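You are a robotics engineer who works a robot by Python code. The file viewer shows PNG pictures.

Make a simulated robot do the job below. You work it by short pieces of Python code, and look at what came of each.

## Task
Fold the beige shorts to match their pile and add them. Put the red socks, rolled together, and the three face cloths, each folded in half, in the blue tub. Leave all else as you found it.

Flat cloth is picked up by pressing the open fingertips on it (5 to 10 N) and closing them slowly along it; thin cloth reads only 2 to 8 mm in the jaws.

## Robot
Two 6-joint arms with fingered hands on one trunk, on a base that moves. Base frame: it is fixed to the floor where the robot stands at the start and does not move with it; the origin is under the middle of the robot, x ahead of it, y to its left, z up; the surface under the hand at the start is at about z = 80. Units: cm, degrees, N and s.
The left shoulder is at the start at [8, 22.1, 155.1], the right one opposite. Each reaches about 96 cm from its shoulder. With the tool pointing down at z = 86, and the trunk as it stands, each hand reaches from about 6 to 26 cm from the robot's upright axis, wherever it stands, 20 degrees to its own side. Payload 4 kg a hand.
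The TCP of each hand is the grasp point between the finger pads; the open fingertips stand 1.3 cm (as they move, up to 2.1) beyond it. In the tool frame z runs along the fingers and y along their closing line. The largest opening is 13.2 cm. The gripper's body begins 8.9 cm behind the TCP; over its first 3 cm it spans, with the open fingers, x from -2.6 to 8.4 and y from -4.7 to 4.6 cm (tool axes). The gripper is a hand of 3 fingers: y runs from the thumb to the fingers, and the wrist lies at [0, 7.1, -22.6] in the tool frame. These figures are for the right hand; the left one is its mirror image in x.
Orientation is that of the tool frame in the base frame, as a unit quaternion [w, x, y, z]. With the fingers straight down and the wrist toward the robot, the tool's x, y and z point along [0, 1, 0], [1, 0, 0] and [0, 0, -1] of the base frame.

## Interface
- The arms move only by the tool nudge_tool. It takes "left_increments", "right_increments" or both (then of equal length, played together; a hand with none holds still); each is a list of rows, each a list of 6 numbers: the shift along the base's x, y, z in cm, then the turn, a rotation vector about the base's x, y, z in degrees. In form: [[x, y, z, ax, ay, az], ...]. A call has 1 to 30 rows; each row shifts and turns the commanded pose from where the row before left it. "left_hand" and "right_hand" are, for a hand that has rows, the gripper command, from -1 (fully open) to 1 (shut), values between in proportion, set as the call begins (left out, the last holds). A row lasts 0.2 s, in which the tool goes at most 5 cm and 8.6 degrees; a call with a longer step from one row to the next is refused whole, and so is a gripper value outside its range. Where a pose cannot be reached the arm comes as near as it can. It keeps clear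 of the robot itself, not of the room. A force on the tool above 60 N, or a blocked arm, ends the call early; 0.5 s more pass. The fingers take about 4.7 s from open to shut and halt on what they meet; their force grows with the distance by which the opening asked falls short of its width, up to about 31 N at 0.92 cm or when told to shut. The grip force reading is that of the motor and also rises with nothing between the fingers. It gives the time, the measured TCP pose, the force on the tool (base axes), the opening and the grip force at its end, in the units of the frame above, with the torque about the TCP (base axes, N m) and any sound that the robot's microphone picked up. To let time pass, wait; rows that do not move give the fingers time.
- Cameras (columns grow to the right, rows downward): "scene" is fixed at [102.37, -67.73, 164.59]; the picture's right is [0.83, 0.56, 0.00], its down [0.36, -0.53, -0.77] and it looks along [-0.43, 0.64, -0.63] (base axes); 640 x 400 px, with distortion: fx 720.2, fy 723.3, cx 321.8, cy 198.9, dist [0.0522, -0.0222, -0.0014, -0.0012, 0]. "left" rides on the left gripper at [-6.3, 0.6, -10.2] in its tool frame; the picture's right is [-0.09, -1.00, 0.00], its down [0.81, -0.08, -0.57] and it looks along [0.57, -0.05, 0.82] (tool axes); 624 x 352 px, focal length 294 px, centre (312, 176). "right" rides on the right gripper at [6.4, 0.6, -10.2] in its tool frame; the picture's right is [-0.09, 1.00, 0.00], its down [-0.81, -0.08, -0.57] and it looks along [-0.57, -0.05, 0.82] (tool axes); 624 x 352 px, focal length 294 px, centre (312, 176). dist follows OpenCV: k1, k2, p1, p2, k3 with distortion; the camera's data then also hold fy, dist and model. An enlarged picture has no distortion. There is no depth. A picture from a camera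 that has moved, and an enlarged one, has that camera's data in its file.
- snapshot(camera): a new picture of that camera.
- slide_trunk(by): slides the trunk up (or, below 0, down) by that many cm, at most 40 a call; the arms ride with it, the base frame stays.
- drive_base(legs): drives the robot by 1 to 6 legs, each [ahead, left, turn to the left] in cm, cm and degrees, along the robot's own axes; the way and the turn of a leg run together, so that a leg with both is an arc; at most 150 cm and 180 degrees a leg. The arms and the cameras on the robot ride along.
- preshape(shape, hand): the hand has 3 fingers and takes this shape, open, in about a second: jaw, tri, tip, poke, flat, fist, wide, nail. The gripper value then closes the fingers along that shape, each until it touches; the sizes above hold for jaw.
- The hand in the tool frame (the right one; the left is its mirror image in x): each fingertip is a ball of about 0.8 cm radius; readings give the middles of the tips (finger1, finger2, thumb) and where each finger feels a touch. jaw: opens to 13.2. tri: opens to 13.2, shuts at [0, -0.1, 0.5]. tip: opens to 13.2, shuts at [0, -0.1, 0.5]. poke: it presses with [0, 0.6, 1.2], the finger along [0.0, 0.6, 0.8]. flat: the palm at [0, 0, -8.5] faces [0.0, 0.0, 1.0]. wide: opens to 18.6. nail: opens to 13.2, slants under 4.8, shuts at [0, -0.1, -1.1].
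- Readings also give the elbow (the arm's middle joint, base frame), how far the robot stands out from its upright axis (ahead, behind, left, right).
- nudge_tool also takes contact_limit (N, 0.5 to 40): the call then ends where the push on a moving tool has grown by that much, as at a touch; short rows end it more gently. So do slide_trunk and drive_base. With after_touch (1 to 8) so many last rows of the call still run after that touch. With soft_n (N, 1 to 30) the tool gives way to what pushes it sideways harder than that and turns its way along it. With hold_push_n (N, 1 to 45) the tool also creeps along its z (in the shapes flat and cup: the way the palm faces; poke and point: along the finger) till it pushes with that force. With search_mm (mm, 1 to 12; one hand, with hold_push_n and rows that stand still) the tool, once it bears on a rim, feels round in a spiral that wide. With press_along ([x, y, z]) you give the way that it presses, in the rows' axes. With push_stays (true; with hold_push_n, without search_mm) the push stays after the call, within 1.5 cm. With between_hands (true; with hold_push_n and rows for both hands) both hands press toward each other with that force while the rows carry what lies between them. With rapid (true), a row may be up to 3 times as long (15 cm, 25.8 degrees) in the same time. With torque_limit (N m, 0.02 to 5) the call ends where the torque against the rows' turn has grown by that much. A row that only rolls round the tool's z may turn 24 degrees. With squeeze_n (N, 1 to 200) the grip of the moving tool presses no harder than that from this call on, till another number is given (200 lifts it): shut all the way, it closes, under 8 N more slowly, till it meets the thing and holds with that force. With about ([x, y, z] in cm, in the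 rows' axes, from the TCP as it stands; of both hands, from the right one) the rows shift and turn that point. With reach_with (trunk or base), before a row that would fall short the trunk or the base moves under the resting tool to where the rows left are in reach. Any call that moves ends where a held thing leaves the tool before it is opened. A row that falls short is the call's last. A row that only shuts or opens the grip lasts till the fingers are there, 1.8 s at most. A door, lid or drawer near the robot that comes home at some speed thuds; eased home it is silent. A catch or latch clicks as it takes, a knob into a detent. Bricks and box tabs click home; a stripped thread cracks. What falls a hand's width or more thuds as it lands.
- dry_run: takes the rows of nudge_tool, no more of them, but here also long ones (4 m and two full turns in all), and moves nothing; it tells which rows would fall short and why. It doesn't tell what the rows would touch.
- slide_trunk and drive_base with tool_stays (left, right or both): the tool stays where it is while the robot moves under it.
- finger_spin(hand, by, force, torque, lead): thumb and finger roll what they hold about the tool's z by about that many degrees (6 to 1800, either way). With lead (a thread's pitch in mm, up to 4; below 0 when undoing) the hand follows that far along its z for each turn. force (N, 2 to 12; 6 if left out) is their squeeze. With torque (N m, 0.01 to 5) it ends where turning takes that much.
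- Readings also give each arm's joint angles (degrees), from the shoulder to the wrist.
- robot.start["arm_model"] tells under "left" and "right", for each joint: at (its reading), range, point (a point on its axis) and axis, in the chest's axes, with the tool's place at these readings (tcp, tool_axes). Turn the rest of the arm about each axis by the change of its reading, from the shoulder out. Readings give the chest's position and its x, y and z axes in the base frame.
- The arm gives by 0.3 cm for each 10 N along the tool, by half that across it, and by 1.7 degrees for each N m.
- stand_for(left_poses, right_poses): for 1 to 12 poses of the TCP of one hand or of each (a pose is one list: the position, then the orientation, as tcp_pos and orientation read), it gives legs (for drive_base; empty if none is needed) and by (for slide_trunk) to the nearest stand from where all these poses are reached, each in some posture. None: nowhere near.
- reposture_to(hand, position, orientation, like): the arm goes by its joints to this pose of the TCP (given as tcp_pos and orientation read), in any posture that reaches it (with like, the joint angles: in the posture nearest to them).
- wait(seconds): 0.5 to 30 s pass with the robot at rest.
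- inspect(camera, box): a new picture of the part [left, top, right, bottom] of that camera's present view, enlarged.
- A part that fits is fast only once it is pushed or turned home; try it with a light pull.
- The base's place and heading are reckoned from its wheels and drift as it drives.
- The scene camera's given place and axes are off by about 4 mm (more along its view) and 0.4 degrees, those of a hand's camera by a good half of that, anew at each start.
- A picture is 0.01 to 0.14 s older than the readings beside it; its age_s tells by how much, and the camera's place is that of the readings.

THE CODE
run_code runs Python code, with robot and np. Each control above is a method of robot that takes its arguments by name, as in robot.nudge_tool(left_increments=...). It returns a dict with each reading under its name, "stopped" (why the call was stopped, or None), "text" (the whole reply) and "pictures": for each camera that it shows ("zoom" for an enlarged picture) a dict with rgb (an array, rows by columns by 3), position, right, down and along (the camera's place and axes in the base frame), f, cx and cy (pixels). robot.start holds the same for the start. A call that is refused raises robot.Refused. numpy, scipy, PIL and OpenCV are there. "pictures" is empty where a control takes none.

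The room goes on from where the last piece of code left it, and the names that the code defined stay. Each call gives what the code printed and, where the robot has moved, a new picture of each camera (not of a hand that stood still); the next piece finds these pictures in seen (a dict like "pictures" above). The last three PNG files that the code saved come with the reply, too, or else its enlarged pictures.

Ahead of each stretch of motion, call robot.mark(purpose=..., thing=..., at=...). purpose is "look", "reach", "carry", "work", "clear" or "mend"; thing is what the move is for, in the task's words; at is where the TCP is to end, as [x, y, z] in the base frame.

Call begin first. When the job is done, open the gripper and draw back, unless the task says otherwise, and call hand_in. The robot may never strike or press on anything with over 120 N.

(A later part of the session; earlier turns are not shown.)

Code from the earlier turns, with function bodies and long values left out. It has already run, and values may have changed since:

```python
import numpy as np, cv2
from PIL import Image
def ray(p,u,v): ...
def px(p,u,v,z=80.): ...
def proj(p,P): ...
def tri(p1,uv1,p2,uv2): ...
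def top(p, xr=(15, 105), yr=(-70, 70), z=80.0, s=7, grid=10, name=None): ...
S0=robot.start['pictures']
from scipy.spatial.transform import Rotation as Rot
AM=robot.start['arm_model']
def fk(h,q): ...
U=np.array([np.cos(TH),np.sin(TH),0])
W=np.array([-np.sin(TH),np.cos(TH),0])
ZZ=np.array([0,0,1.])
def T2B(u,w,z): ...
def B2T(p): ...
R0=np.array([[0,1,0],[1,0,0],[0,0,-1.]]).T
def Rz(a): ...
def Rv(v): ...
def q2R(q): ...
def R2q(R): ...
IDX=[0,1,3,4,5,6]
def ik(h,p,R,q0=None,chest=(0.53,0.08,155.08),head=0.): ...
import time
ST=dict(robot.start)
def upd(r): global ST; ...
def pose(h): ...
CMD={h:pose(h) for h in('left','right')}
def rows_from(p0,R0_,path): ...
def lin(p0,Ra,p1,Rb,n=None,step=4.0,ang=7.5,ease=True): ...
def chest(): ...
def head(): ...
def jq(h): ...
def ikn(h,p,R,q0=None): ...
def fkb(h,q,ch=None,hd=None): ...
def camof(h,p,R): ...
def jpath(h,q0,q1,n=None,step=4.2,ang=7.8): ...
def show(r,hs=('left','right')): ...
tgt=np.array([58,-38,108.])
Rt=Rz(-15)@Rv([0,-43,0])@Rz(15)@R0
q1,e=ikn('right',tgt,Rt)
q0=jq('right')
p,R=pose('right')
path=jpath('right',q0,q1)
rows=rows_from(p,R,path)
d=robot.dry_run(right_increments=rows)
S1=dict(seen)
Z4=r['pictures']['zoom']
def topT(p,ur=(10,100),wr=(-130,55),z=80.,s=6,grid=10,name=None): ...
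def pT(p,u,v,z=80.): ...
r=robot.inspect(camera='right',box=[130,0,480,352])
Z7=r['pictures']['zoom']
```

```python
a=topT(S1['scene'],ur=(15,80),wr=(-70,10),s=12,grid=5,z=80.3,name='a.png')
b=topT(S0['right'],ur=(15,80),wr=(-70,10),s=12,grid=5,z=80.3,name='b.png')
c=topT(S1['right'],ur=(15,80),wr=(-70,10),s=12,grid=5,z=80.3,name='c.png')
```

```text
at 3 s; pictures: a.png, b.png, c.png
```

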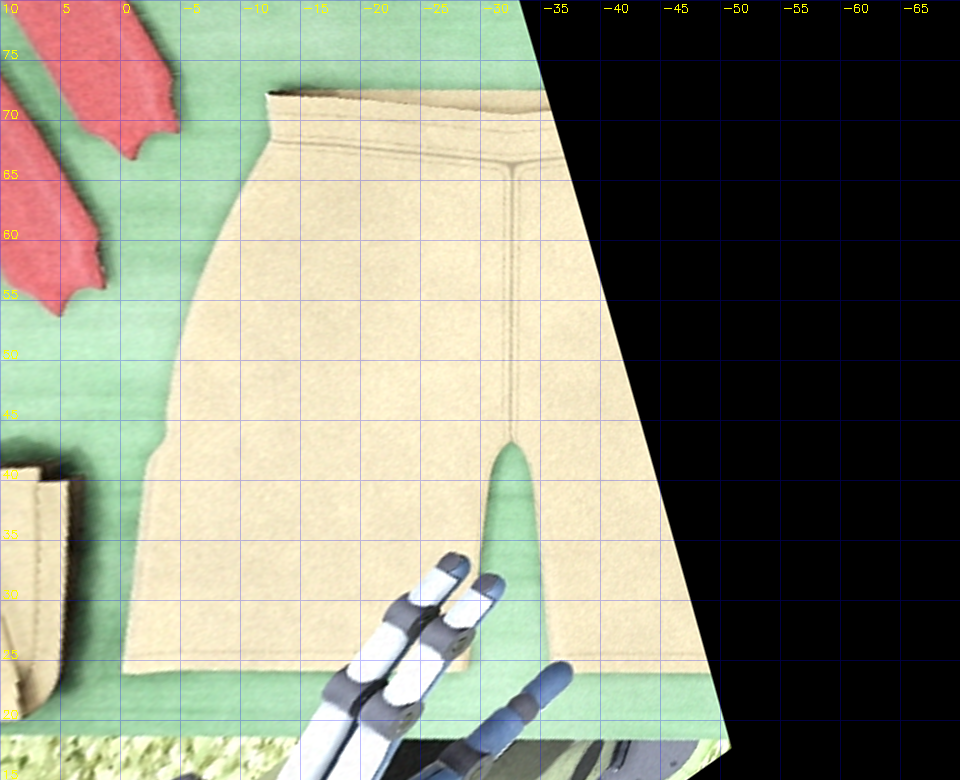

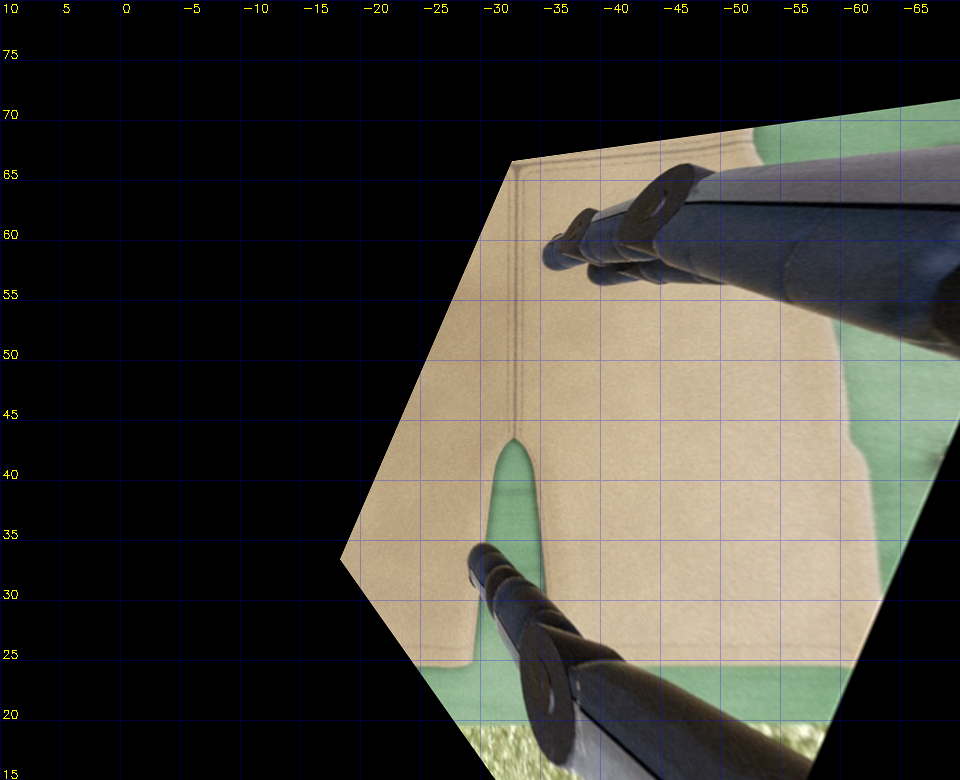

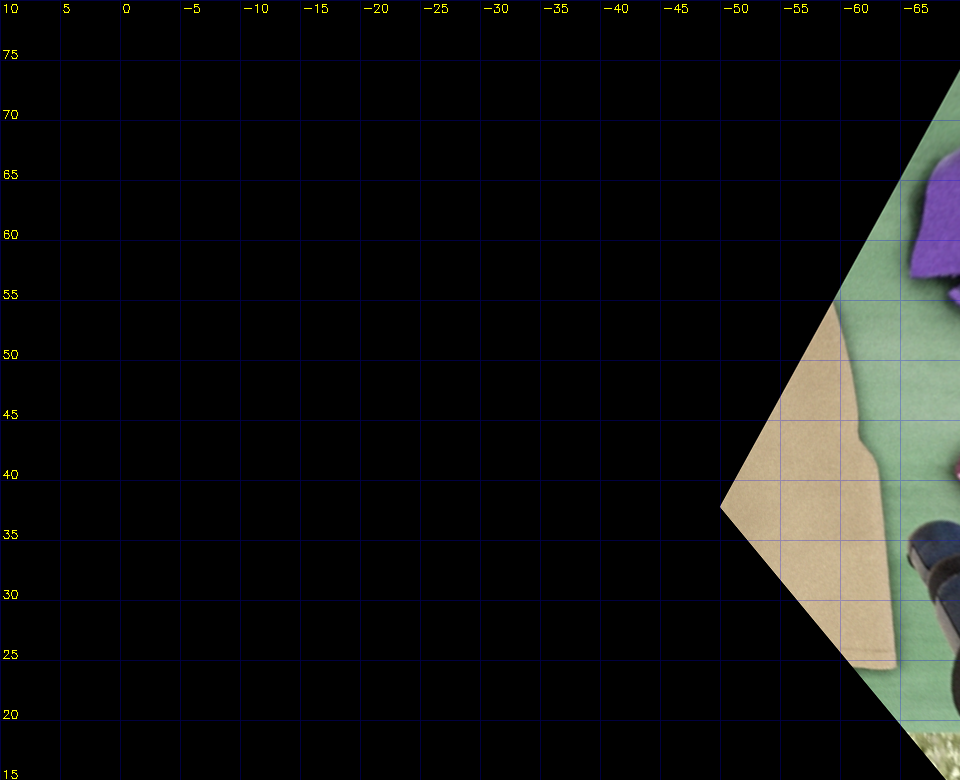

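```python
def RT(psi,tilt=(0,0,0)):
    # tool down, thumb->fingers line at psi from +u, then tilted by a rotation vector in table axes
    return Rz(18)@Rv(tilt)@Rz(psi)@R0
def segd(a,b,c,d):
    t=np.linspace(0,1,9)[:,None]; A=a+(b-a)*t;B=c+(d-c)*t
    return np.min(np.linalg.norm(A[:,None]-B[None],axis=2))
def caps(h,q,ch,hd):
    p,R,pts=fkb(h,q,ch,hd); s=1 if h=='right' else -1
    return [(pts[1],pts[3],7),(pts[3],pts[5],6),(pts[5],p+R@np.array([0,0,-11]),6),(p+R@np.array([6.4*s,0,-11]),p+R@np.array([0,0,-11]),3),(p+R@np.array([0,0,-9]),p,3)]
def clear2(qL,qR,ch,hd):
    A=caps('left',qL,ch,hd);B=caps('right',qR,ch,hd)
    return min(segd(a[0],a[1],b[0],b[1])-a[2]-b[2] for a in A for b in B)
def margin(h,q):
    r=np.array(AM[h]['range'])[IDX]; return float(np.min(np.minimum(q[IDX]-r[:,0],r[:,1]-q[IDX])))
def seed(h,p,R,ch,hd,flip=False):
    C=Rz(hd); pc=C.T@(p-ch); y=C.T@R[:,1]; s=1 if h=='right' else -1
    az=np.degrees(np.arctan2(pc[1]+22*s,pc[0]-7.5)); rel=(np.degrees(np.arctan2(y[1],y[0]))-az+180)%360-180
    return np.array([-az*s,20,0,80,-30*np.sin(np.radians(rel))*s,-70,-rel*s*0.9])
def track(h,path,ch,hd,q0=None):
    qs=[];es=[]
    q=seed(h,*path[0],ch,hd) if q0 is None else q0
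    for p,R in path:
        q,e=ik(h,p,R,q0=q,chest=ch,head=hd);qs.append(q);es.append(e)
    return np.array(qs),np.array(es)
WC=-32.6
def fold1(n,psiL,psiR):
    L=[];Rr=[]
    for t in np.linspace(0,1,n):
        s=1-2*t; hh=np.interp(t,[0,.15,.3,.5,.6,.8,1],[0,.3,.55,.78,.75,.42,.06])
        L.append((T2B(68.4,WC+18.4*s,81.8+18.4*hh),RT(psiL[0]+(psiL[1]-psiL[0])*t)))
        Rr.append((T2B(28.2,WC+30.2*s,81.8+30.2*hh),RT(psiR[0]+(psiR[1]-psiR[0])*t)))
    return L,Rr
res=[]
t0=time.time()
for ur,wr,hd,dz in [(0,-25,-30,-12),(0,-20,-35,-15),(0,-15,-35,-20),(0,-20,-25,-18),(0,-15,-20,-22),(2,-15,-30,-20),(0,-25,-45,-15),(0,-20,-45,-18),(0,-30,-45,-10),(-3,-25,-50,-15)]:
    ch=T2B(ur,wr,155+dz);H=hd+18
    L,Rr=fold1(9,(-155,-165),(175,130))
    qL,eL=track('left',L,ch,H);qR,eR=track('right',Rr,ch,H)
    print((ur,wr,hd,dz),'eL',eL.max().round(1),'eR',eR.max().round(1),'mL %d mR %d'%(min(margin('left',q) for q in qL),min(margin('right',q) for q in qR)),'clr',np.round([clear2(a,b,ch,H) for a,b in zip(qL,qR)],0))
print(time.time()-t0)
```

```text
(0, -25, -30, -12) eL 0.1 eR 0.0 mL 10 mR 4 clr [-2. -8. -9. -3.  3.  7. 11. 15. 20.]
(0, -20, -35, -15) eL 0.0 eR 0.0 mL 10 mR 3 clr [-4. -9. -7. -1.  5.  9. 13. 16. 21.]
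(0, -15, -35, -20) eL 0.8 eR 1.1 mL 10 mR 0 clr [-7. -9. -3.  3.  8. 11. 14. 18. 21.]
(0, -20, -25, -18) eL 1.6 eR 1.3 mL 10 mR 0 clr [ -5. -10.  -5.   0.   6.  10.  13.  16.  20.]
(0, -15, -20, -22) eL 4.3 eR 4.6 mL 10 mR 0 clr [-7. -7. -2.  3.  5.  9. 14. 18. 21.]
(2, -15, -30, -20) eL 1.3 eR 2.1 mL 10 mR 0 clr [-7. -7. -2.  4.  8. 11. 15. 18. 21.]
(0, -25, -45, -15) eL 0.0 eR 0.0 mL 23 mR 4 clr [ -0.  -7. -12.  -6.  -0.   6.  10.  14.  17.]
(0, -20, -45, -18) eL 0.0 eR 0.0 mL 20 mR 1 clr [ -3. -10.  -8.  -2.   4.   9.  12.  16.  19.]
(0, -30, -45, -10) eL 0.0 eR 0.0 mL 18 mR 4 clr [  2.  -2.  -9. -10.  -4.   2.   7.  11.  16.]
(-3, -25, -50, -15) eL 0.0 eR 0.0 mL 21 mR 6 clr [  1.  -6. -11.  -8.  -2.   4.   8.  12.  16.]
3.7924413681030273
at 3 s; pictures: none, as the robot has not moved
```

```python
for dz in (-12,-16):
  for D in (30,34):
    ch0=np.array([0.45,0,155.08+dz]); H=0.2
    ch1=ch0-D*W
    wL0,wR0=-14.2,-2.4
    wm=WC+D/2
    L1=[(T2B(68.0,wL0,81.8),RT(180)),(T2B(67,(wL0+wm)/2,85),RT(180,(5,0,0))),(T2B(66,wm,88.5),RT(180,(10,0,0)))]
    R1=[(T2B(29,wR0,81.8),RT(180)),(T2B(31,(wR0+wm)/2,92),RT(170,(10,0,0))),(T2B(32,wm,101),RT(160,(20,0,0)))]
    L2=[(T2B(66,wm-D,88.5),RT(180,(10,0,0))),(T2B(66,-49.5,82.5),RT(180,(35,0,0)))]
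    R2=[(T2B(32,wm-D,101),RT(160,(20,0,0))),(T2B(31,-55,92),RT(150,(30,0,0))),(T2B(31,-61,82.5),RT(145,(35,0,0)))]
    qL,eL=track('left',L1,ch0,H);qR,eR=track('right',R1,ch0,H)
    qL2,eL2=track('left',L2,ch1,H,qL[-1]);qR2,eR2=track('right',R2,ch1,H,qR[-1])
    print(dz,D);print(np.c_[np.r_[qL,qL2],np.r_[eL,eL2]].round(0));print(np.c_[np.r_[qR,qR2],np.r_[eR,eR2]].round(0))
    print([round(clear2(a,b,ch0,H)) for a,b in zip(qL,qR)])
print(RT(180,(35,0,0))[:,2]@W)
```

```text
-12 30
[[ -17.   34.    0.   46.  -29.  -49. -132.    0.]
 [ -21.   35.    0.   49.  -32.  -58. -132.    0.]
 [ -24.   38.    0.   50.  -35.  -65. -133.    0.]
 [ -24.   38.    0.   50.  -35.  -65. -133.    0.]
 [ -30.   51.    0.   12.  -57.  -58. -116.    5.]]
[[ -63.  -13.    0.  107.  -30.  -67. -130.    0.]
 [ -43.  -18.    0.  128.  -15.  -74. -142.    0.]
 [ -19.  -14.    0.  140.    3.  -89. -151.    0.]
 [ -19.  -14.    0.  140.    3.  -89. -151.    0.]
 [   4.  -18.    0.  126.   18.  -79. -162.    0.]
 [  16.  -13.    0.  105.   25.  -71. -172.    0.]]
[4, 4, 6]
-12 34
[[ -17.   34.    0.   46.  -29.  -49. -132.    0.]
 [ -20.   34.    0.   51.  -32.  -58. -133.    0.]
 [ -23.   35.    0.   55.  -34.  -66. -136.    0.]
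 [ -23.   35.    0.   55.  -34.  -66. -136.    0.]
 [ -28.   50.    0.   12.  -58.  -59. -118.    3.]]
[[ -63.  -13.    0.  107.  -30.  -67. -130.    0.]
 [ -45.  -17.    0.  127.  -16.  -74. -140.    0.]
 [ -24.  -14.    0.  140.   -0.  -89. -148.    0.]
 [ -24.  -14.    0.  140.   -0.  -89. -148.    0.]
 [  -4.  -20.    0.  127.   14.  -76. -154.    0.]
 [  10.  -16.    0.  108.   23.  -68. -167.    0.]]
[4, 4, 5]
-16 30
[[ -17.   32.    0.   57.  -26.  -57. -137.    0.]
 [ -21.   34.    0.   58.  -30.  -64. -137.    0.]
 [ -24.   37.    0.   58.  -34.  -71. -137.    0.]
 [ -24.   37.    0.   58.  -34.  -71. -137.    0.]
 [ -31.   54.    0.   12.  -56.  -62. -120.    4.]]
[[ -63.  -13.    0.  113.  -28.  -72. -133.    0.]
 [ -43.  -16.    0.  133.  -14.  -81. -144.    0.]
 [ -19.   -9.    0.  144.    3.  -98. -151.    0.]
 [ -19.   -9.    0.  144.    3.  -98. -151.    0.]
 [   4.  -16.    0.  131.   18.  -86. -159.    0.]
 [  17.  -13.    0.  112.   25.  -78. -171.    0.]]
[1, 3, 6]
-16 34
[[ -17.   32.    0.   57.  -26.  -57. -137.    0.]
 [ -20.   32.    0.   60.  -30.  -65. -138.    0.]
 [ -23.   34.    0.   63.  -33.  -72. -140.    0.]
 [ -23.   34.    0.   63.  -33.  -72. -140.    0.]
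 [ -28.   53.    0.   12.  -56.  -64. -122.    2.]]
[[ -63.  -13.    0.  113.  -28.  -72. -133.    0.]
 [ -45.  -15.    0.  133.  -16.  -81. -142.    0.]
 [ -24.   -9.    0.  144.   -0.  -98. -148.    0.]
 [ -24.   -9.    0.  144.   -0.  -98. -148.    0.]
 [  -4.  -18.    0.  133.   13.  -83. -152.    0.]
 [  10.  -16.    0.  114.   23.  -74. -165.    0.]]
[1, 2, 5]
0.573576436351046
at 3 s; pictures: none, as the robot has not moved
```

```python
def plan1(D):
    wL0,wR0=-14.2,-2.4
    wm=WC+D/2
    L1=[(T2B(68.0,wL0,81.8),RT(180)),(T2B(67,(wL0+wm)/2,85),RT(180,(5,0,0))),(T2B(66,wm,88.5),RT(180,(15,0,0)))]
    R1=[(T2B(29,wR0,81.8),RT(180)),(T2B(31,(wR0+wm)/2,92),RT(172,(10,0,0))),(T2B(32,wm,101),RT(165,(20,0,0)))]
    L2=[(T2B(66,wm-D,88.5),RT(180,(15,0,0))),(T2B(66,-49.5,82.5),RT(180,(45,0,0)))]
    R2=[(T2B(32,wm-D,101),RT(165,(20,0,0))),(T2B(31,-55,92),RT(155,(35,0,0))),(T2B(31,-61,82.5),RT(148,(45,0,0)))]
    return L1,R1,L2,R2
for hd,dz,D in [(-38,-8,32),(-38,-14,32),(-45,-10,32),(-45,-14,34)]:
    ch0=np.array([0.45,0,155.08+dz]); H=hd+18
    ch1=ch0-D*W
    L1,R1,L2,R2=plan1(D)
    qL,eL=track('left',L1,ch0,H);qR,eR=track('right',R1,ch0,H)
    qL2,eL2=track('left',L2,ch1,H,qL[-1]);qR2,eR2=track('right',R2,ch1,H,qR[-1])
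    print(hd,dz,D);print(np.c_[np.r_[qL,qL2],np.r_[eL,eL2]].round(0));print(np.c_[np.r_[qR,qR2],np.r_[eR,eR2]].round(0))
    print([round(clear2(a,b,ch0,H)) for a,b in zip(qL,qR)])
# where is the wooden frame on the left?
for uv in [(100,58),(200,73),(223,110),(283,62)]:
    print(uv,pT(S1['scene'],*uv,z=0),pT(S1['scene'],*uv,z=40),pT(S1['scene'],*uv,z=70))
```

```text
-38 -8 32
[[   5.   19.    0.   63.  -27.  -50. -135.    0.]
 [   1.   19.    0.   68.  -31.  -59. -136.    0.]
 [  -4.   23.    0.   67.  -38.  -70. -136.    0.]
 [  -4.   23.    0.   67.  -38.  -70. -136.    0.]
 [ -11.   45.    0.   12.  -62.  -65. -116.    4.]]
[[ -72.   -4.    0.   92.  -26.  -56. -137.    0.]
 [ -55.   -8.    0.  112.   -9.  -66. -150.    0.]
 [ -37.   -5.    0.  124.    7.  -81. -157.    0.]
 [ -37.   -5.    0.  124.    7.  -81. -157.    0.]
 [ -19.   -7.    0.  107.   25.  -71. -165.    0.]
 [  -8.    1.    0.   82.   33.  -66. -172.    1.]]
[2, 3, 5]
-38 -14 32
[[   5.   17.    0.   76.  -24.  -60. -141.    0.]
 [   1.   19.    0.   79.  -28.  -68. -141.    0.]
 [  -4.   23.    0.   77.  -36.  -78. -143.    0.]
 [  -4.   23.    0.   77.  -36.  -78. -143.    0.]
 [ -12.   49.    0.   12.  -61.  -72. -122.    1.]]
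[[ -72.   -4.    0.  102.  -23.  -65. -142.    0.]
 [ -55.   -6.    0.  120.   -9.  -76. -152.    0.]
 [ -37.    0.    0.  130.    7.  -92. -156.    0.]
 [ -37.    0.    0.  130.    7.  -92. -156.    0.]
 [ -19.   -5.    0.  116.   24.  -81. -161.    0.]
 [  -6.   -0.    0.   92.   34.  -74. -171.    0.]]
[-1, 1, 5]
-45 -10 32
[[  13.   13.    0.   74.  -24.  -55. -140.    0.]
 [  10.   14.    0.   78.  -29.  -63. -140.    0.]
 [   4.   18.    0.   77.  -36.  -74. -141.    0.]
 [   4.   18.    0.   77.  -36.  -74. -141.    0.]
 [  -4.   45.    0.   12.  -62.  -70. -118.    1.]]
[[ -76.   -2.    0.   93.  -23.  -57. -143.    0.]
 [ -59.   -4.    0.  112.   -7.  -69. -154.    0.]
 [ -43.    1.    0.  122.    8.  -84. -159.    0.]
 [ -43.    1.    0.  122.    8.  -84. -159.    0.]
 [ -25.   -2.    0.  106.   25.  -74. -164.    0.]
 [ -14.    5.    0.   80.   34.  -68. -172.    1.]]
[0, 2, 4]
-45 -14 34
[[  13.   13.    0.   82.  -23.  -61. -143.    0.]
 [  10.   14.    0.   85.  -27.  -69. -144.    0.]
 [   5.   17.    0.   85.  -35.  -79. -146.    0.]
 [   5.   17.    0.   85.  -35.  -79. -146.    0.]
 [  -3.   35.    0.   36.  -59.  -79. -133.    0.]]
[[ -76.   -2.    0.  100.  -21.  -64. -146.    0.]
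 [ -60.   -2.    0.  117.   -7.  -76. -154.    0.]
 [ -44.    4.    0.  126.    7.  -91. -156.    0.]
 [ -44.    4.    0.  126.    7.  -91. -156.    0.]
 [ -28.   -2.    0.  112.   22.  -79. -158.    0.]
 [ -16.    3.    0.   89.   34.  -72. -168.    0.]]
[-2, 0, 4]
(100, 58) [-107.1  167.     0. ] [-62.5 103.   40. ] [-29.1  55.1  70. ]
(200, 73) [-57.1 167.4   0. ] [-24.6 103.4  40. ] [-0.3 55.4 70. ]
(223, 110) [-35.4 141.5   0. ] [-8.2 83.8 40. ] [12.2 40.5 70. ]
(283, 62) [-24.1 187.7   0. ] [  0.3 118.7  40. ] [18.6 67.  70. ]
at 3 s; pictures: none, as the robot has not moved
```

```python
DZ=14.;D=35.
gL=T2B(67.6,-14.0,81.8);gR=T2B(29.3,-2.5,81.8)
RL=RT(180);RR=RT(176)
up=ZZ*(DZ+2.5)
qL,eL=track('left',[(gL+up,RL)],chest(),head());qR,eR=track('right',[(gR+up,RR)],chest(),head())
print(qL.round(0),eL,qR.round(0),eR)
pl=jpath('left',jq('left'),qL[0]);pr=jpath('right',jq('right'),qR[0]);print(len(pl),len(pr))
n=max(len(pl),len(pr))
pl=jpath('left',jq('left'),qL[0],n);pr=jpath('right',jq('right'),qR[0],n)
for i in range(0,n,2):
    t=(i+1)/n
    print(B2T(pl[i][0]).round(0),B2T(pr[i][0]).round(0),round(clear2(jq('left')+(qL[0]-jq('left'))*t,jq('right')+(qR[0]-jq('right'))*t,chest(),head())))
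wm=WC+D/2
L=[(gL,RL),(T2B(66.5,wm,87),RT(180,(10,0,0))),(T2B(66,-50.+D,84),RT(180,(20,0,0))),(T2B(66,-49.5+D,82.5),RT(180,(25,0,0)))]
Rr=[(gR,RR),(T2B(32,wm,101),RT(160,(20,0,0))),(T2B(31,-56+D,92),RT(150,(30,0,0))),(T2B(31,-61+D,82.5),RT(147,(35,0,0)))]
PL=jpath('left',jq('left'),qL[0],12)+[(p+ZZ*DZ,R) for p,R in L];PR=jpath('right',jq('right'),qR[0],12)+[(p+ZZ*DZ,R) for p,R in Rr]
d=robot.dry_run(left_increments=rows_from(*pose('left'),PL),right_increments=rows_from(*pose('right'),PR));print(d['text']);print(d.keys())
```

```text
[[ -17.   30.    0.   59.  -26.  -58. -137.]] [2.37457387e-12] [[ -63.  -12.    0.  113.  -30.  -75. -130.]] [3.27836127e-12]
23 26
[68. 10. 94.] [ 45. -51. 108.] 30
[69.  7. 94.] [ 47. -46. 107.] 30
[69.  4. 94.] [ 48. -40. 107.] 30
[70.  1. 94.] [ 49. -34. 106.] 30
[69. -2. 94.] [ 49. -28. 105.] 25
[69. -4. 95.] [ 47. -23. 104.] 20
[69. -6. 95.] [ 46. -19. 103.] 15
[68. -8. 95.] [ 43. -14. 102.] 11
[68. -9. 96.] [ 41. -11. 101.] 8
[ 67. -11.  96.] [ 38.  -8. 100.] 5
[ 67. -12.  96.] [35. -6. 99.] 2
[ 67. -13.  97.] [33. -4. 99.] 1
[ 67. -14.  98.] [30. -3. 98.] 0
every row is in reach
left fingertips at the last pose, as now bent (base frame): [[59.6, 5.5, 96.7], [60.3, 3.4, 95.7], [74.1, 9.0, 96.2]]
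right fingertips at the last pose, as now bent (base frame): [[30.2, -14.7, 97.8], [30.9, -12.7, 98.9], [44.5, -16.2, 93.8]]
dict_keys(['stopped', 'text', 'every row is in reach', 'left fingertips at the last pose, as now bent (base frame)', 'right fingertips at the last pose, as now bent (base frame)', 'pictures'])
at 3 s; pictures: scene
```

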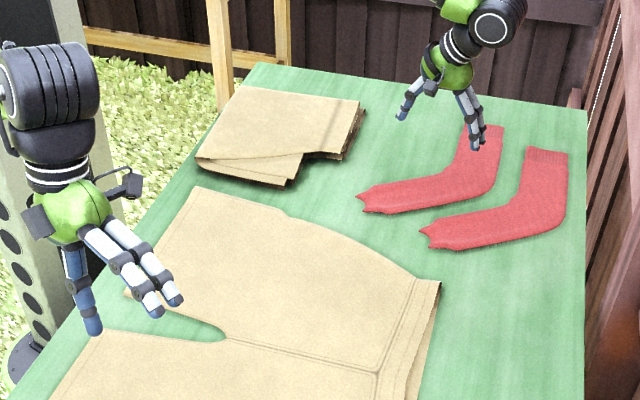

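```python
def gv(wd): return float(np.clip(1-2*wd/13.2,-1,1))
def move(L=None,R=None,lh=None,rh=None,check=True,**kw):
    a={}
    if L is not None: a['left_increments']=rows_from(*CMD['left'],L)
    if R is not None: a['right_increments']=rows_from(*CMD['right'],R)
    if check:
        d=robot.dry_run(**a)
        if 'fall short' in d['text']:
            print('DRY:',d['text']); raise RuntimeError('falls short')
    if lh is not None: a['left_hand']=lh
    if rh is not None: a['right_hand']=rh
    r=upd(robot.nudge_tool(**a,**kw)); sync(); return r
def sync():
    for h in('left','right'): CMD[h]=pose(h)
sync()
DZ=10.
up=ZZ*(DZ+3)
qL,eL=track('left',[(gL+up,RL)],chest(),head());qR,eR=track('right',[(gR+up,RR)],chest(),head())
print(qL.round(0),qR.round(0),clear2(qL[0],qR[0],chest(),head()))
n=27
pl=jpath('left',jq('left'),qL[0],n);pr=jpath('right',jq('right'),qR[0],n)
print(min(p[2] for p,_ in pl),min(p[2] for p,_ in pr))
robot.mark(purpose='reach',thing='beige shorts (left waist and hem corners)',at=gR.tolist())
r=move(pl,pr,gv(6.2),gv(6.2));show(r)
r=upd(robot.slide_trunk(by=-DZ));sync();print(r['text'])
```

```text
[[ -17.   32.    0.   51.  -28.  -52. -134.]] [[ -63.  -12.    0.  108.  -31.  -70. -127.]] 2.3139647967628196
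93.1020231260523 94.80000000000538
t 9.8 stopped: None
  left T [ 67.44 -13.96  94.9 ] B [68.45, 7.56, 94.9] F [-0.5, 0.1, -0.3] w 6.12 g 0.1 q [-17.3, 30.7, 0.0, 53.6, -27.6, -53.2, -134.2]
  right T [29.3  -2.57 94.79] B [28.66, 6.61, 94.79] F [-0.4, -0.1, 0.0] w 6.15 g 0.1 q [-63.2, -12.2, 0.0, 108.2, -31.1, -70.2, -126.8]
  base [0.37, -0.01, 0.2] chest [0.32, -0.02, 155.08]
time_s: 11.7
left_tcp_pos: [68.39, 7.54, 84.97]
left_orientation: [0.001, 0.809, -0.588, -0.001]
left_contact_force: [0.0, 0.3, 0.3]
left_wrist_torque: [-0.05, 0.02, -0.01]
left_gripper_width: 6.12
left_grip_force: 0.0
left_shape: jaw
left_fingertips: [[-1.29, 3.79, 0.53], [1.25, 3.75, 0.46], [-0.01, -4.06, 0.41]]
left_joint angles: [-17.3, 30.7, 0.0, 53.7, -27.6, -53.3, -134.1]
left_elbow: [29.4, 15.39, 114.8]
right_tcp_pos: [28.66, 6.64, 84.9]
right_orientation: [0.0, 0.788, -0.616, -0.001]
right_contact_force: [-0.3, -0.2, 0.4]
right_wrist_torque: [0.02, -0.04, 0.01]
right_gripper_width: 6.15
right_grip_force: 0.1
right_shape: jaw
right_fingertips: [[1.18, 3.89, 0.51], [-1.21, 3.88, 0.49], [-0.05, -4.02, 0.43]]
right_joint angles: [-63.2, -12.2, 0.0, 108.2, -31.1, -70.2, -126.8]
right_elbow: [6.1, -25.81, 107.7]
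trunk travel left (down, up): [-70.3, 13.7]
robot x, y, heading: [0.37, -0.01, 0.2]
stands out: [76.0, 29.0, 31.0, 33.0]
chest position: [0.28, -0.01, 145.15]
chest axes: [[1.0, 0.0, -0.0019], [0.0, 1.0, 0.0001], [0.0019, -0.0001, 1.0]]
at 12 s; pictures: scene, right, left
```

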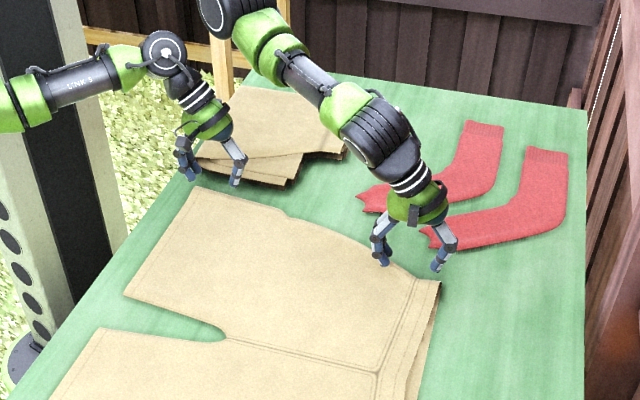

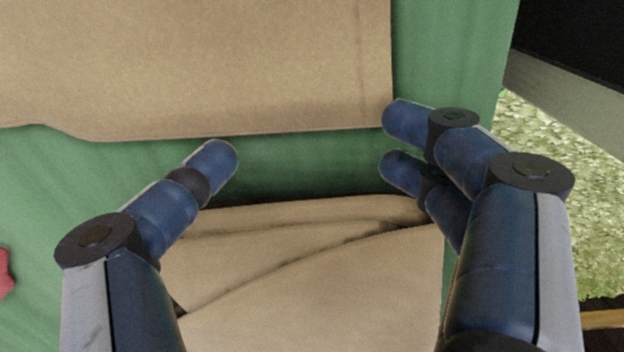

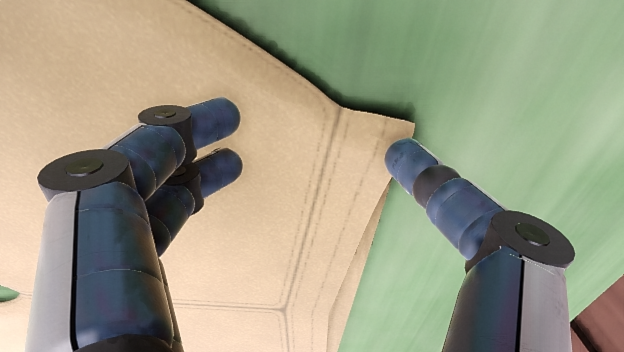

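```python
P=dict(seen)
print('hem corner',pT(P['right'],392,127,80.3),'edge',pT(P['right'],235,137,80.3))
print('waist corner',pT(P['left'],414,122,80.8),pT(P['left'],414,138,80.8),pT(P['left'],343,108,80.6),pT(P['left'],250,42,80.5))
print(tri(P['left'],(414,122),P['scene'],(442,281)))
print(B2T(tri(P['left'],(414,122),P['scene'],(442,281))[0]))
print(B2T(tri(P['right'],(392,127),P['scene'],(195,186))[0]))
def tips(h):
    p,R=pose(h); return [p+R@np.array(t) for t in ST[h+'_fingertips']]
for h in('left','right'): print(h,[B2T(t).round(1) for t in tips(h)])
```

```text
hem corner [25.2 -1.1 80.3] edge [33.9 -1.9 80.3]
waist corner [ 72.7 -13.7  80.8] [ 73.  -14.6  80.8] [ 68.9 -13.3  80.6] [ 64.2 -10.6  80.5]
(array([73.07006083,  9.70413102, 81.53621673]), np.float64(0.11693175533763742))
[ 72.4924989  -13.35071353  81.53621673]
[25.32516514 -2.17836618 82.02813776]
left [array([ 63.6, -12.7,  84.5]), array([ 63.6, -15.2,  84.5]), array([ 71.4, -14. ,  84.5])]
right [array([25.3, -3.4, 84.4]), array([25.5, -1.1, 84.4]), array([33.3, -2.8, 84.5])]
at 12 s; pictures: none, as the robot has not moved
```

```python
gL=T2B(67.4,-15.0,82.9);gR=T2B(30.6,-3.4,82.7)
r=move(lin(*CMD['left'],gL,RL,n=2),lin(*CMD['right'],gR,RR,n=2));show(r)
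Z6r=[[0,0,0,0,0,0]]*7
r=upd(robot.nudge_tool(left_increments=Z6r,right_increments=Z6r,hold_push_n=7));sync();print(r['text'])
```

```text
t 13.2 stopped: None
  left T [ 67.42 -15.    82.86] B [68.75, 6.57, 82.86] F [0.6, 0.1, -0.1] w 6.12 g 0.2 q [-18.2, 33.6, 0.0, 45.2, -30.2, -48.8, -129.8]
  right T [30.64 -3.42 82.57] B [30.2, 6.22, 82.57] F [0.1, -0.1, 0.5] w 6.15 g 0.1 q [-60.3, -11.5, 0.0, 103.7, -30.7, -65.5, -127.4]
  base [0.37, -0.01, 0.2] chest [0.32, -0.02, 145.14]
time_s: 14.9
left_tcp_pos: [68.8, 6.53, 81.57]
left_orientation: [0.0, 0.809, -0.588, 0.0]
left_contact_force: [-2.1, 2.0, 10.6]
left_mean force: [0.04, 0.54, 2.33]
left_wrist_torque: [-0.08, 0.07, -0.03]
left_gripper_width: 6.15
left_grip_force: 0.0
left_shape: jaw
left_fingertips: [[-1.21, 3.93, 0.58], [1.24, 3.96, 0.49], [-0.01, -4.06, 0.41]]
left_joint angles: [-18.1, 35.5, 0.0, 39.1, -32.2, -45.3, -126.9]
left_elbow: [31.6, 14.3, 116.9]
right_tcp_pos: [30.23, 6.23, 81.55]
right_orientation: [0.0, 0.789, -0.615, -0.001]
right_contact_force: [0.1, -2.6, 7.3]
right_mean force: [-0.2, -0.79, 2.81]
right_wrist_torque: [0.0, 0.08, 0.03]
right_gripper_width: 6.15
right_grip_force: 0.1
right_shape: jaw
right_fingertips: [[1.18, 3.89, 0.51], [-1.21, 3.88, 0.49], [-0.05, -4.02, 0.43]]
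right_joint angles: [-60.0, -11.1, 0.0, 101.6, -30.9, -63.9, -126.8]
right_elbow: [6.2, -25.1, 107.7]
left joints allow a turn about the tool's z of: [20.0, -20.0]
right joints allow a turn about the tool's z of: [80.0, -30.0]
trunk travel left (down, up): [-70.3, 13.7]
robot x, y, heading: [0.37, -0.01, 0.2]
stands out: [76.0, 29.0, 31.0, 32.0]
chest position: [0.07, -0.05, 145.17]
chest axes: [[1.0, 0.0001, -0.0005], [-0.0001, 1.0, 0.0003], [0.0005, -0.0003, 1.0]]
at 15 s; pictures: scene, right, left
```

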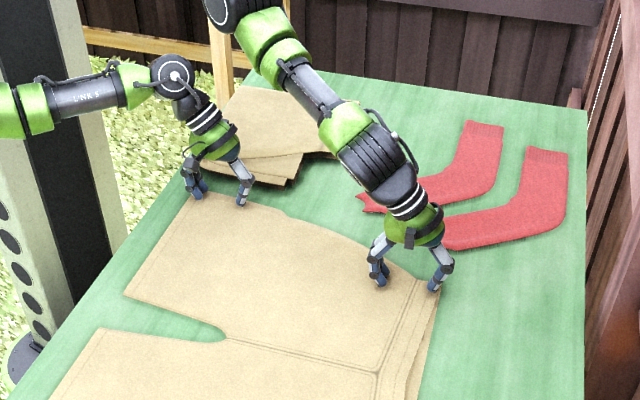

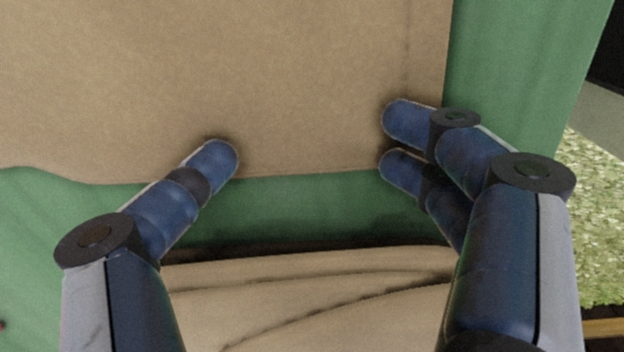

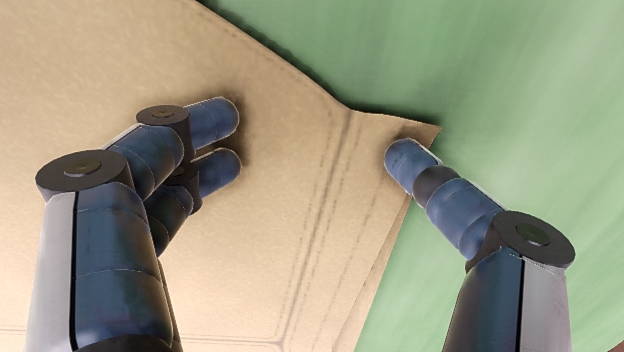

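```python
def row(d,rv=(0,0,0)): return [float(x) for x in np.r_[d,rv]]
Z0=[0.]*6
rl=[row(-U*0.23)]*11+[Z0]*3; rr=[row(U*0.23)]*11+[Z0]*3
r=upd(robot.nudge_tool(left_increments=rl,right_increments=rr,left_hand=1,right_hand=1,hold_push_n=7));sync();print(r['text'])
```

```text
time_s: 18.4
left_tcp_pos: [66.36, 5.7, 81.69]
left_orientation: [0.0, 0.809, -0.588, 0.001]
left_contact_force: [0.9, -1.5, 4.4]
left_mean force: [0.7, -0.47, 7.46]
left_wrist_torque: [0.11, 0.07, -0.01]
left_gripper_width: 0.05
left_grip_force: 30.9
left_shape: jaw
left_fingertips: [[-1.18, 0.88, 0.46], [1.25, 0.73, 0.56], [-0.04, -1.16, 0.45]]
left_joint angles: [-19.7, 29.7, 0.0, 49.5, -30.9, -49.8, -128.2]
left_elbow: [28.6, 14.7, 114.4]
right_tcp_pos: [32.65, 6.98, 81.67]
right_orientation: [-0.002, 0.787, -0.616, -0.001]
right_contact_force: [-1.7, -0.8, 8.6]
right_mean force: [0.04, -0.74, 7.65]
right_wrist_torque: [-0.01, -0.07, -0.03]
right_gripper_width: 0.0
right_grip_force: 16.1
right_shape: jaw
right_fingertips: [[1.2, 0.58, 0.59], [-1.24, 0.24, 0.59], [-0.01, -1.49, 0.43]]
right_joint angles: [-57.1, -8.4, 0.0, 99.3, -29.6, -62.6, -129.7]
right_elbow: [7.1, -23.5, 107.51]
left joints allow a turn about the tool's z of: [30.0, -40.0]
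right joints allow a turn about the tool's z of: [70.0, -30.0]
trunk travel left (down, up): [-70.3, 13.7]
robot x, y, heading: [0.37, -0.01, 0.2]
stands out: [72.0, 29.0, 31.0, 32.0]
chest position: [0.11, -0.06, 145.15]
chest axes: [[1.0, 0.0, -0.0007], [0.0, 1.0, 0.0004], [0.0007, -0.0004, 1.0]]
at 18 s; pictures: scene, right, left
```

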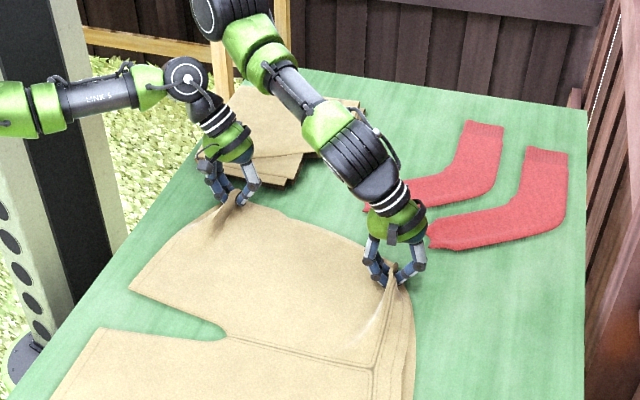

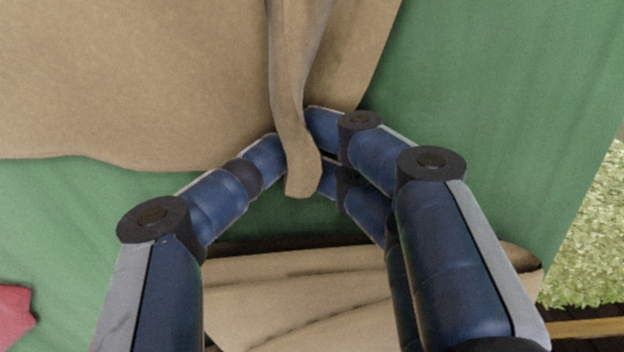

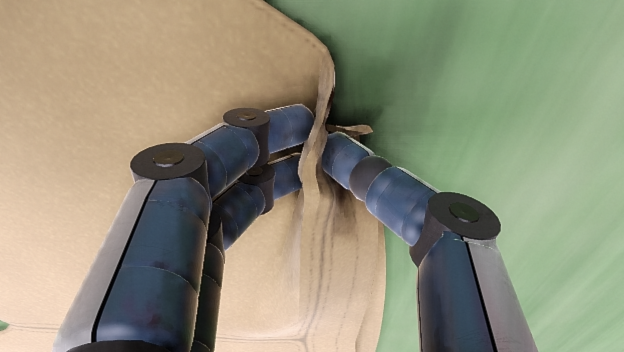

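```python
def via(h,wps,ns):
    p,R=CMD[h];out=[]
    for (q,Q),n in zip(wps,ns):
        out+=lin(p,R,q,Q,n=n);p,R=q,Q
    return out
D=32.;wm=WC+D/2
L=via('left',[(T2B(64.9,-15.4,84.2),RT(180,(3,0,0))),(T2B(64.9,wm,87.5),RT(180,(15,0,0)))],[3,7])
R_=via('right',[(T2B(33.4,-5.0,86),RT(174,(3,0,0))),(T2B(34.0,wm,100),RT(163,(20,0,0)))],[3,7])
robot.mark(purpose='work',thing='beige shorts: fold in half lengthwise',at=T2B(33.2,-61,83).tolist())
r=move(L,R_);show(r)
```

```text
t 22.1 stopped: None
  left T [ 64.87 -16.53  87.1 ] B [66.8, 4.32, 87.1] F [0.3, -0.5, -0.9] w 0.1 g 30.8 q [-25.4, 38.5, 0.0, 42.5, -40.9, -63.9, -129.0]
  right T [ 34.   -16.66  99.64] B [37.48, -5.34, 99.64] F [0.6, 1.8, -1.0] w 0.0 g 30.6 q [-20.8, -13.7, 0.0, 133.8, 3.1, -81.9, -153.0]
  base [0.37, -0.01, 0.2] chest [0.34, -0.09, 145.14]
at 22 s; pictures: scene, right, left
```

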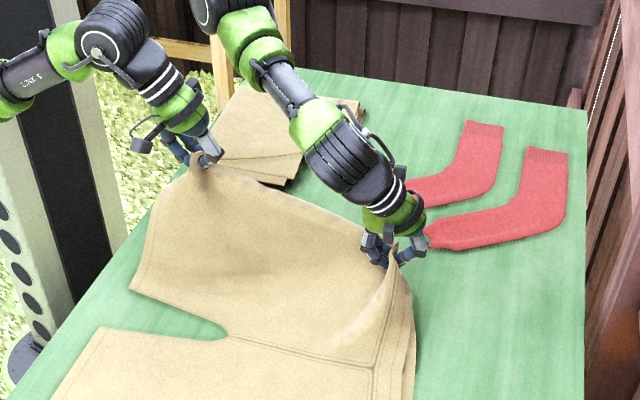

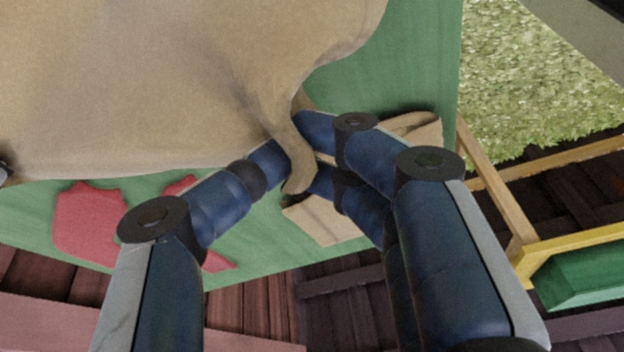

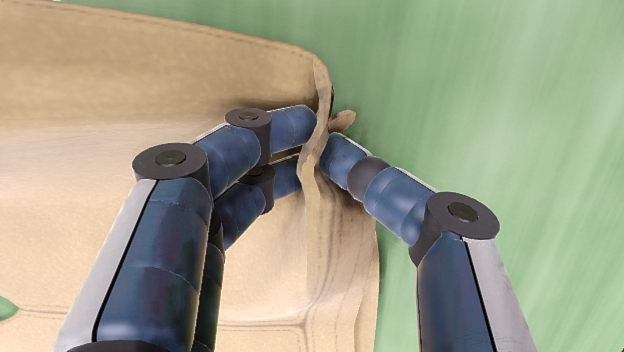

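```python
def drive_T(du,dw,**kw):
    v=Rz(-ST['robot x, y, heading'][2])@(U*du+W*dw)
    r=upd(robot.drive_base(legs=[[float(v[0]),float(v[1]),0.]],**kw));sync();return r
r=drive_T(0,-32);show(r)
```

```text
t 27.3 stopped: None
  left T [ 64.86 -47.62  87.15] B [76.4, -25.25, 87.15] F [0.1, -0.4, -1.1] w 0.1 g 31.6 q [-25.3, 38.4, 0.0, 42.6, -40.9, -63.9, -129.1]
  right T [ 33.9  -47.75  99.7 ] B [47.0, -34.94, 99.7] F [1.0, 1.2, -1.6] w 0.0 g 30.9 q [-20.9, -13.7, 0.0, 133.8, 3.0, -81.9, -153.0]
  base [9.82, -29.98, -0.3] chest [9.85, -29.61, 145.15]
at 28 s; pictures: scene, right, left
```

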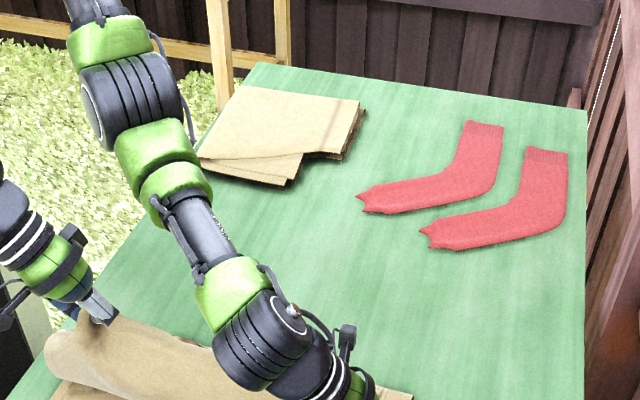

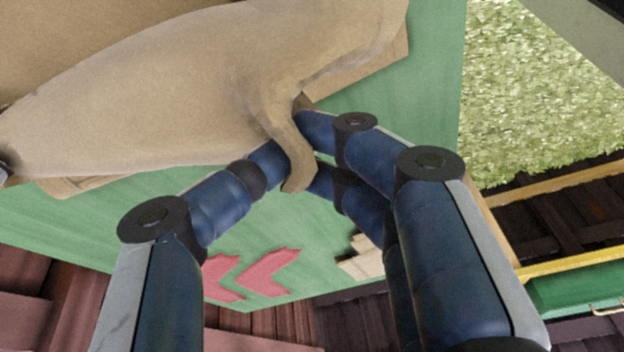

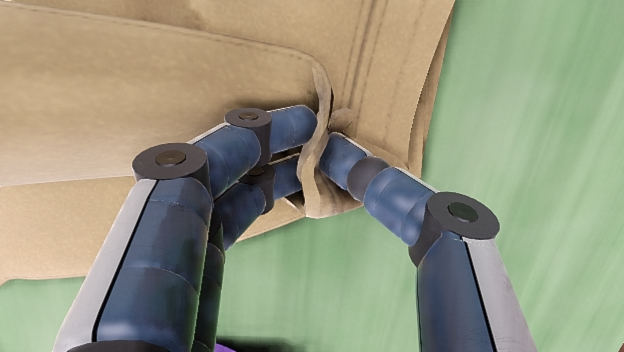

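```python
print(B2T(chest()),head())
for du,dw,dz in [(0,0,0),(0,-14,0),(3,-14,0),(3,-14,-6),(0,-14,-8)]:
    ch=chest()+T2B(du,dw,dz); out=[]
    for tl in (25,35,45,55,65):
        for yaw in (0,-15):
            RLt=Rz(yaw)@RT(180,(tl,0,0))
            q,e=ik('left',T2B(64.9,-49.5,84.5),RLt,q0=jq('left'),chest=ch,head=head())
            out.append(round(e,1))
    out2=[]
    for tl in (35,50,65):
        q,e=ik('right',T2B(33.2,-60.5,84.5),RT(165,(tl,0,0)),q0=jq('right'),chest=ch,head=head()); out2.append((q.round(0).tolist(),round(e,1)))
    print(du,dw,dz,out,out2)
a=topT(seen['left'],ur=(35,80),wr=(-70,-25),s=14,grid=5,z=80.3,name='a.png')
a=topT(seen['scene'],ur=(15,80),wr=(-60,-15),s=12,grid=5,z=80.3,name='b.png')
```

```text
[  0.21791348 -31.20460084 145.15      ] -0.04010703910834209
0 0 0 [2.3, 0.5, 4.3, 2.3, 6.4, 4.2, 8.5, 6.1, 10.6, 8.0] [([7.0, -12.0, 0.0, 106.0, 23.0, -67.0, -172.0], 5.1), ([14.0, -8.0, 0.0, 99.0, 36.0, -74.0, -172.0], 6.5), ([21.0, -4.0, 0.0, 90.0, 48.0, -80.0, -172.0], 7.4)]
0 -14 0 [0.0, 0.0, 0.0, 0.0, 1.0, 0.0, 3.1, 0.6, 5.1, 2.6] [([-11.0, -18.0, 0.0, 107.0, 28.0, -54.0, -170.0], 0.0), ([-4.0, -16.0, 0.0, 102.0, 41.0, -58.0, -172.0], 1.8), ([1.0, -14.0, 0.0, 95.0, 53.0, -63.0, -172.0], 3.8)]
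3 -14 0 [0.0, 0.0, 0.0, 0.0, 0.0, 0.0, 2.0, 0.0, 4.1, 1.6] [([-10.0, -23.0, 0.0, 110.0, 29.0, -53.0, -171.0], 0.0), ([-4.0, -21.0, 0.0, 106.0, 41.0, -58.0, -172.0], 2.3), ([2.0, -17.0, 0.0, 99.0, 52.0, -64.0, -172.0], 4.3)]
3 -14 -6 [0.0, 0.0, 0.0, 0.0, 0.0, 0.0, 0.0, 0.0, 1.7, 0.0] [([-10.0, -23.0, 0.0, 121.0, 26.0, -62.0, -166.0], 0.0), ([-0.0, -21.0, 0.0, 114.0, 43.0, -66.0, -172.0], 0.8), ([6.0, -19.0, 0.0, 107.0, 55.0, -71.0, -172.0], 2.4)]
0 -14 -8 [0.0, 0.0, 0.0, 0.0, 0.0, 0.0, 0.0, 0.0, 2.0, 0.0] [([-11.0, -18.0, 0.0, 121.0, 25.0, -66.0, -163.0], 0.0), ([-1.0, -17.0, 0.0, 114.0, 44.0, -68.0, -171.0], 0.0), ([5.0, -15.0, 0.0, 105.0, 57.0, -71.0, -172.0], 1.1)]
at 28 s; pictures: a.png, b.png
```

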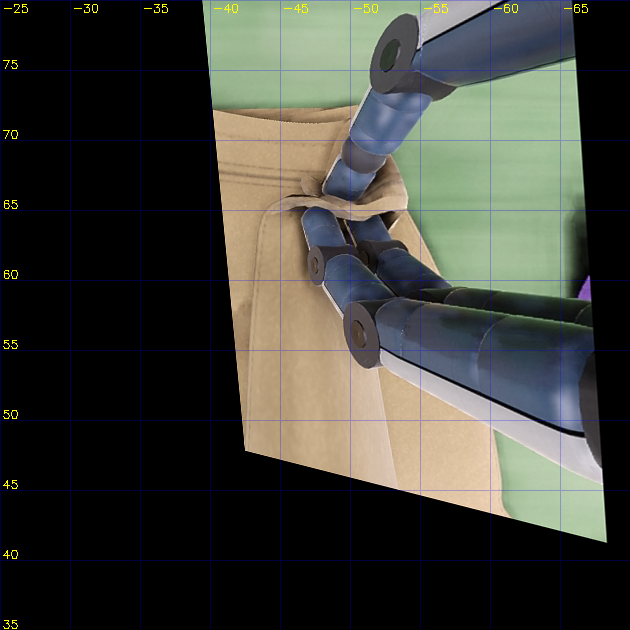

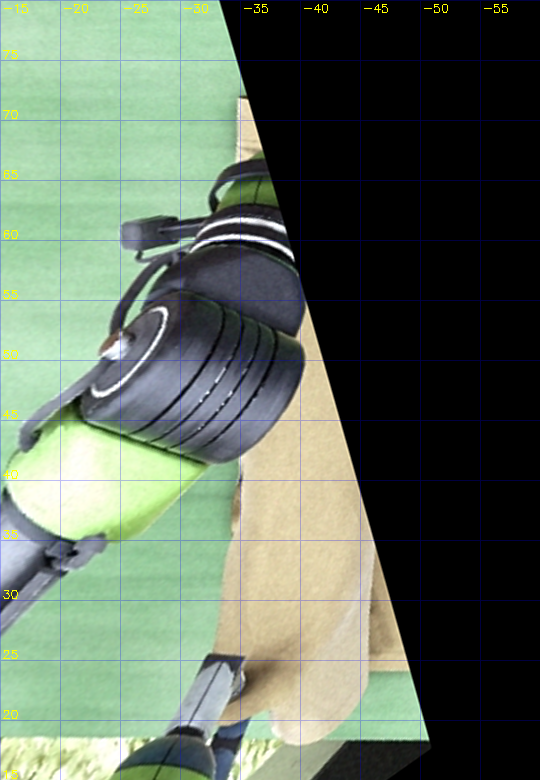

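```python
ch=chest()+T2B(0,-15,0)
for tl in (50,60,68):
    print(tl,ik('left',T2B(64.9,-44.5,85),Rz(-8)@RT(180,(tl,0,0)),q0=jq('left'),chest=ch,head=head()))
for tl,ps in ((45,165),(45,158),(50,158)):
    print(tl,ps,ik('right',T2B(33.2,-56,85.5),RT(ps,(tl,0,0)),q0=jq('right'),chest=ch,head=head()))
print('stay',ik('left',*pose('left'),q0=jq('left'),chest=ch,head=head()),ik('right',*pose('right'),q0=jq('right'),chest=ch,head=head()))
qa=ik('left',*pose('left'),q0=jq('left'),chest=ch,head=head())[0];qb=ik('right',*pose('right'),q0=jq('right'),chest=ch,head=head())[0]
print(clear2(qa,qb,ch,head()))
```

```text
50 (array([ -20.6582245 ,   29.79406768,    0.        ,   40.32633869,
        -65.4859883 ,  -66.12127327, -141.68382316]), 9.905910536266337e-09)
60 (array([ -22.63709465,   41.90892773,    0.        ,   12.10694235,
        -77.27727505,  -66.93521161, -128.20004641]), 0.554269138440556)
68 (array([ -23.74030437,   40.66795697,    0.        ,   12.10859839,
        -81.21088093,  -68.96409889, -129.46795696]), 2.1552270787988728)
45 165 (array([ -15.71629322,  -18.26446835,    0.        ,  105.0118089 ,
         35.65932747,  -50.38684692, -165.4159097 ]), 3.96342313667535e-13)
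45 158 (array([ -17.01171484,  -18.01434093,    0.        ,  105.79752282,
         28.97751233,  -52.11301965, -154.54243614]), 1.5625343971465862e-08)
50 158 (array([ -13.72279971,  -17.58697396,    0.        ,  103.28043266,
         36.86205072,  -52.48594275, -159.5800484 ]), 5.910143735435536e-11)
stay (array([ -12.67870983,   20.0184141 ,    0.        ,   72.18334866,
        -33.35111539,  -65.42118885, -147.77246261]), 5.97245155739673e-14) (array([ -49.38493685,   -6.12217098,    0.        ,  126.60803315,
        -14.43677006,  -84.98620323, -128.41227392]), 7.55203497066546e-13)
-1.5539240245068662
at 28 s; pictures: none, as the robot has not moved
```

```python
L=via('left',[(T2B(64.9,-45.5,86.8),Rz(-5)@RT(180,(26,0,0)))],[5])
R_=via('right',[(T2B(33.5,-55,90),RT(150,(32,0,0)))],[5])
r=move(L,R_);show(r)
ch=chest()+T2B(0,-15,0)
qa,ea=ik('left',*pose('left'),q0=jq('left'),chest=ch,head=head());qb,eb=ik('right',*pose('right'),q0=jq('right'),chest=ch,head=head())
c=clear2(qa,qb,ch,head());print(ea,eb,c)
if c>2:
    r=drive_T(0,-15,tool_stays='both');show(r)
    L=via('left',[(T2B(64.9,-44.5,85.3),Rz(-8)@RT(180,(55,0,0)))],[5])
    R_=via('right',[(T2B(33.2,-56.5,86.3),RT(162,(45,0,0)))],[5])
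    r=move(L,R_);show(r)
```

```text
t 30.0 stopped: None
  left T [ 64.93 -45.78  86.73] B [75.9, -23.47, 86.73] F [-0.6, -1.2, -1.2] w 0.1 g 30.7 q [-26.8, 41.2, 0.0, 34.2, -48.6, -63.5, -131.9]
  right T [ 33.53 -55.16  89.93] B [48.93, -42.1, 89.93] F [0.8, 2.6, -0.5] w 0.0 g 31.1 q [1.2, -15.3, 0.0, 116.7, 19.3, -71.9, -160.7]
  base [9.83, -30.01, -0.3] chest [9.99, -29.94, 145.14]
4.5432204470821795e-14 6.296579461806044e-13 8.201521968722822
t 33.7 stopped: None
  left T [ 65.04 -45.37  86.73] B [75.88, -23.05, 86.73] F [-1.2, -1.9, -0.1] w 0.1 g 31.3 q [-14.5, 19.4, 0.0, 70.4, -41.0, -65.3, -152.6]
  right T [ 33.69 -54.95  89.95] B [49.02, -41.85, 89.95] F [1.3, 2.8, -0.6] w 0.0 g 31.0 q [-30.2, -16.9, 0.0, 118.0, 1.0, -66.1, -128.3]
  base [14.87, -43.75, 0.2] chest [14.71, -43.83, 145.14]
t 35.4 stopped: None
  left T [ 64.85 -44.54  85.31] B [75.44, -22.32, 85.31] F [-0.8, -2.7, -1.9] w 0.07 g 30.6 q [-22.2, 32.0, 0.0, 34.7, -69.8, -68.5, -139.5]
  right T [ 33.27 -56.44  86.35] B [49.08, -43.4, 86.35] F [1.8, 4.3, -0.6] w 0.0 g 30.8 q [-15.4, -19.3, 0.0, 108.0, 32.6, -52.1, -160.7]
  base [14.86, -43.74, 0.2] chest [14.68, -43.82, 145.14]
at 35 s; pictures: scene, right, left
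```

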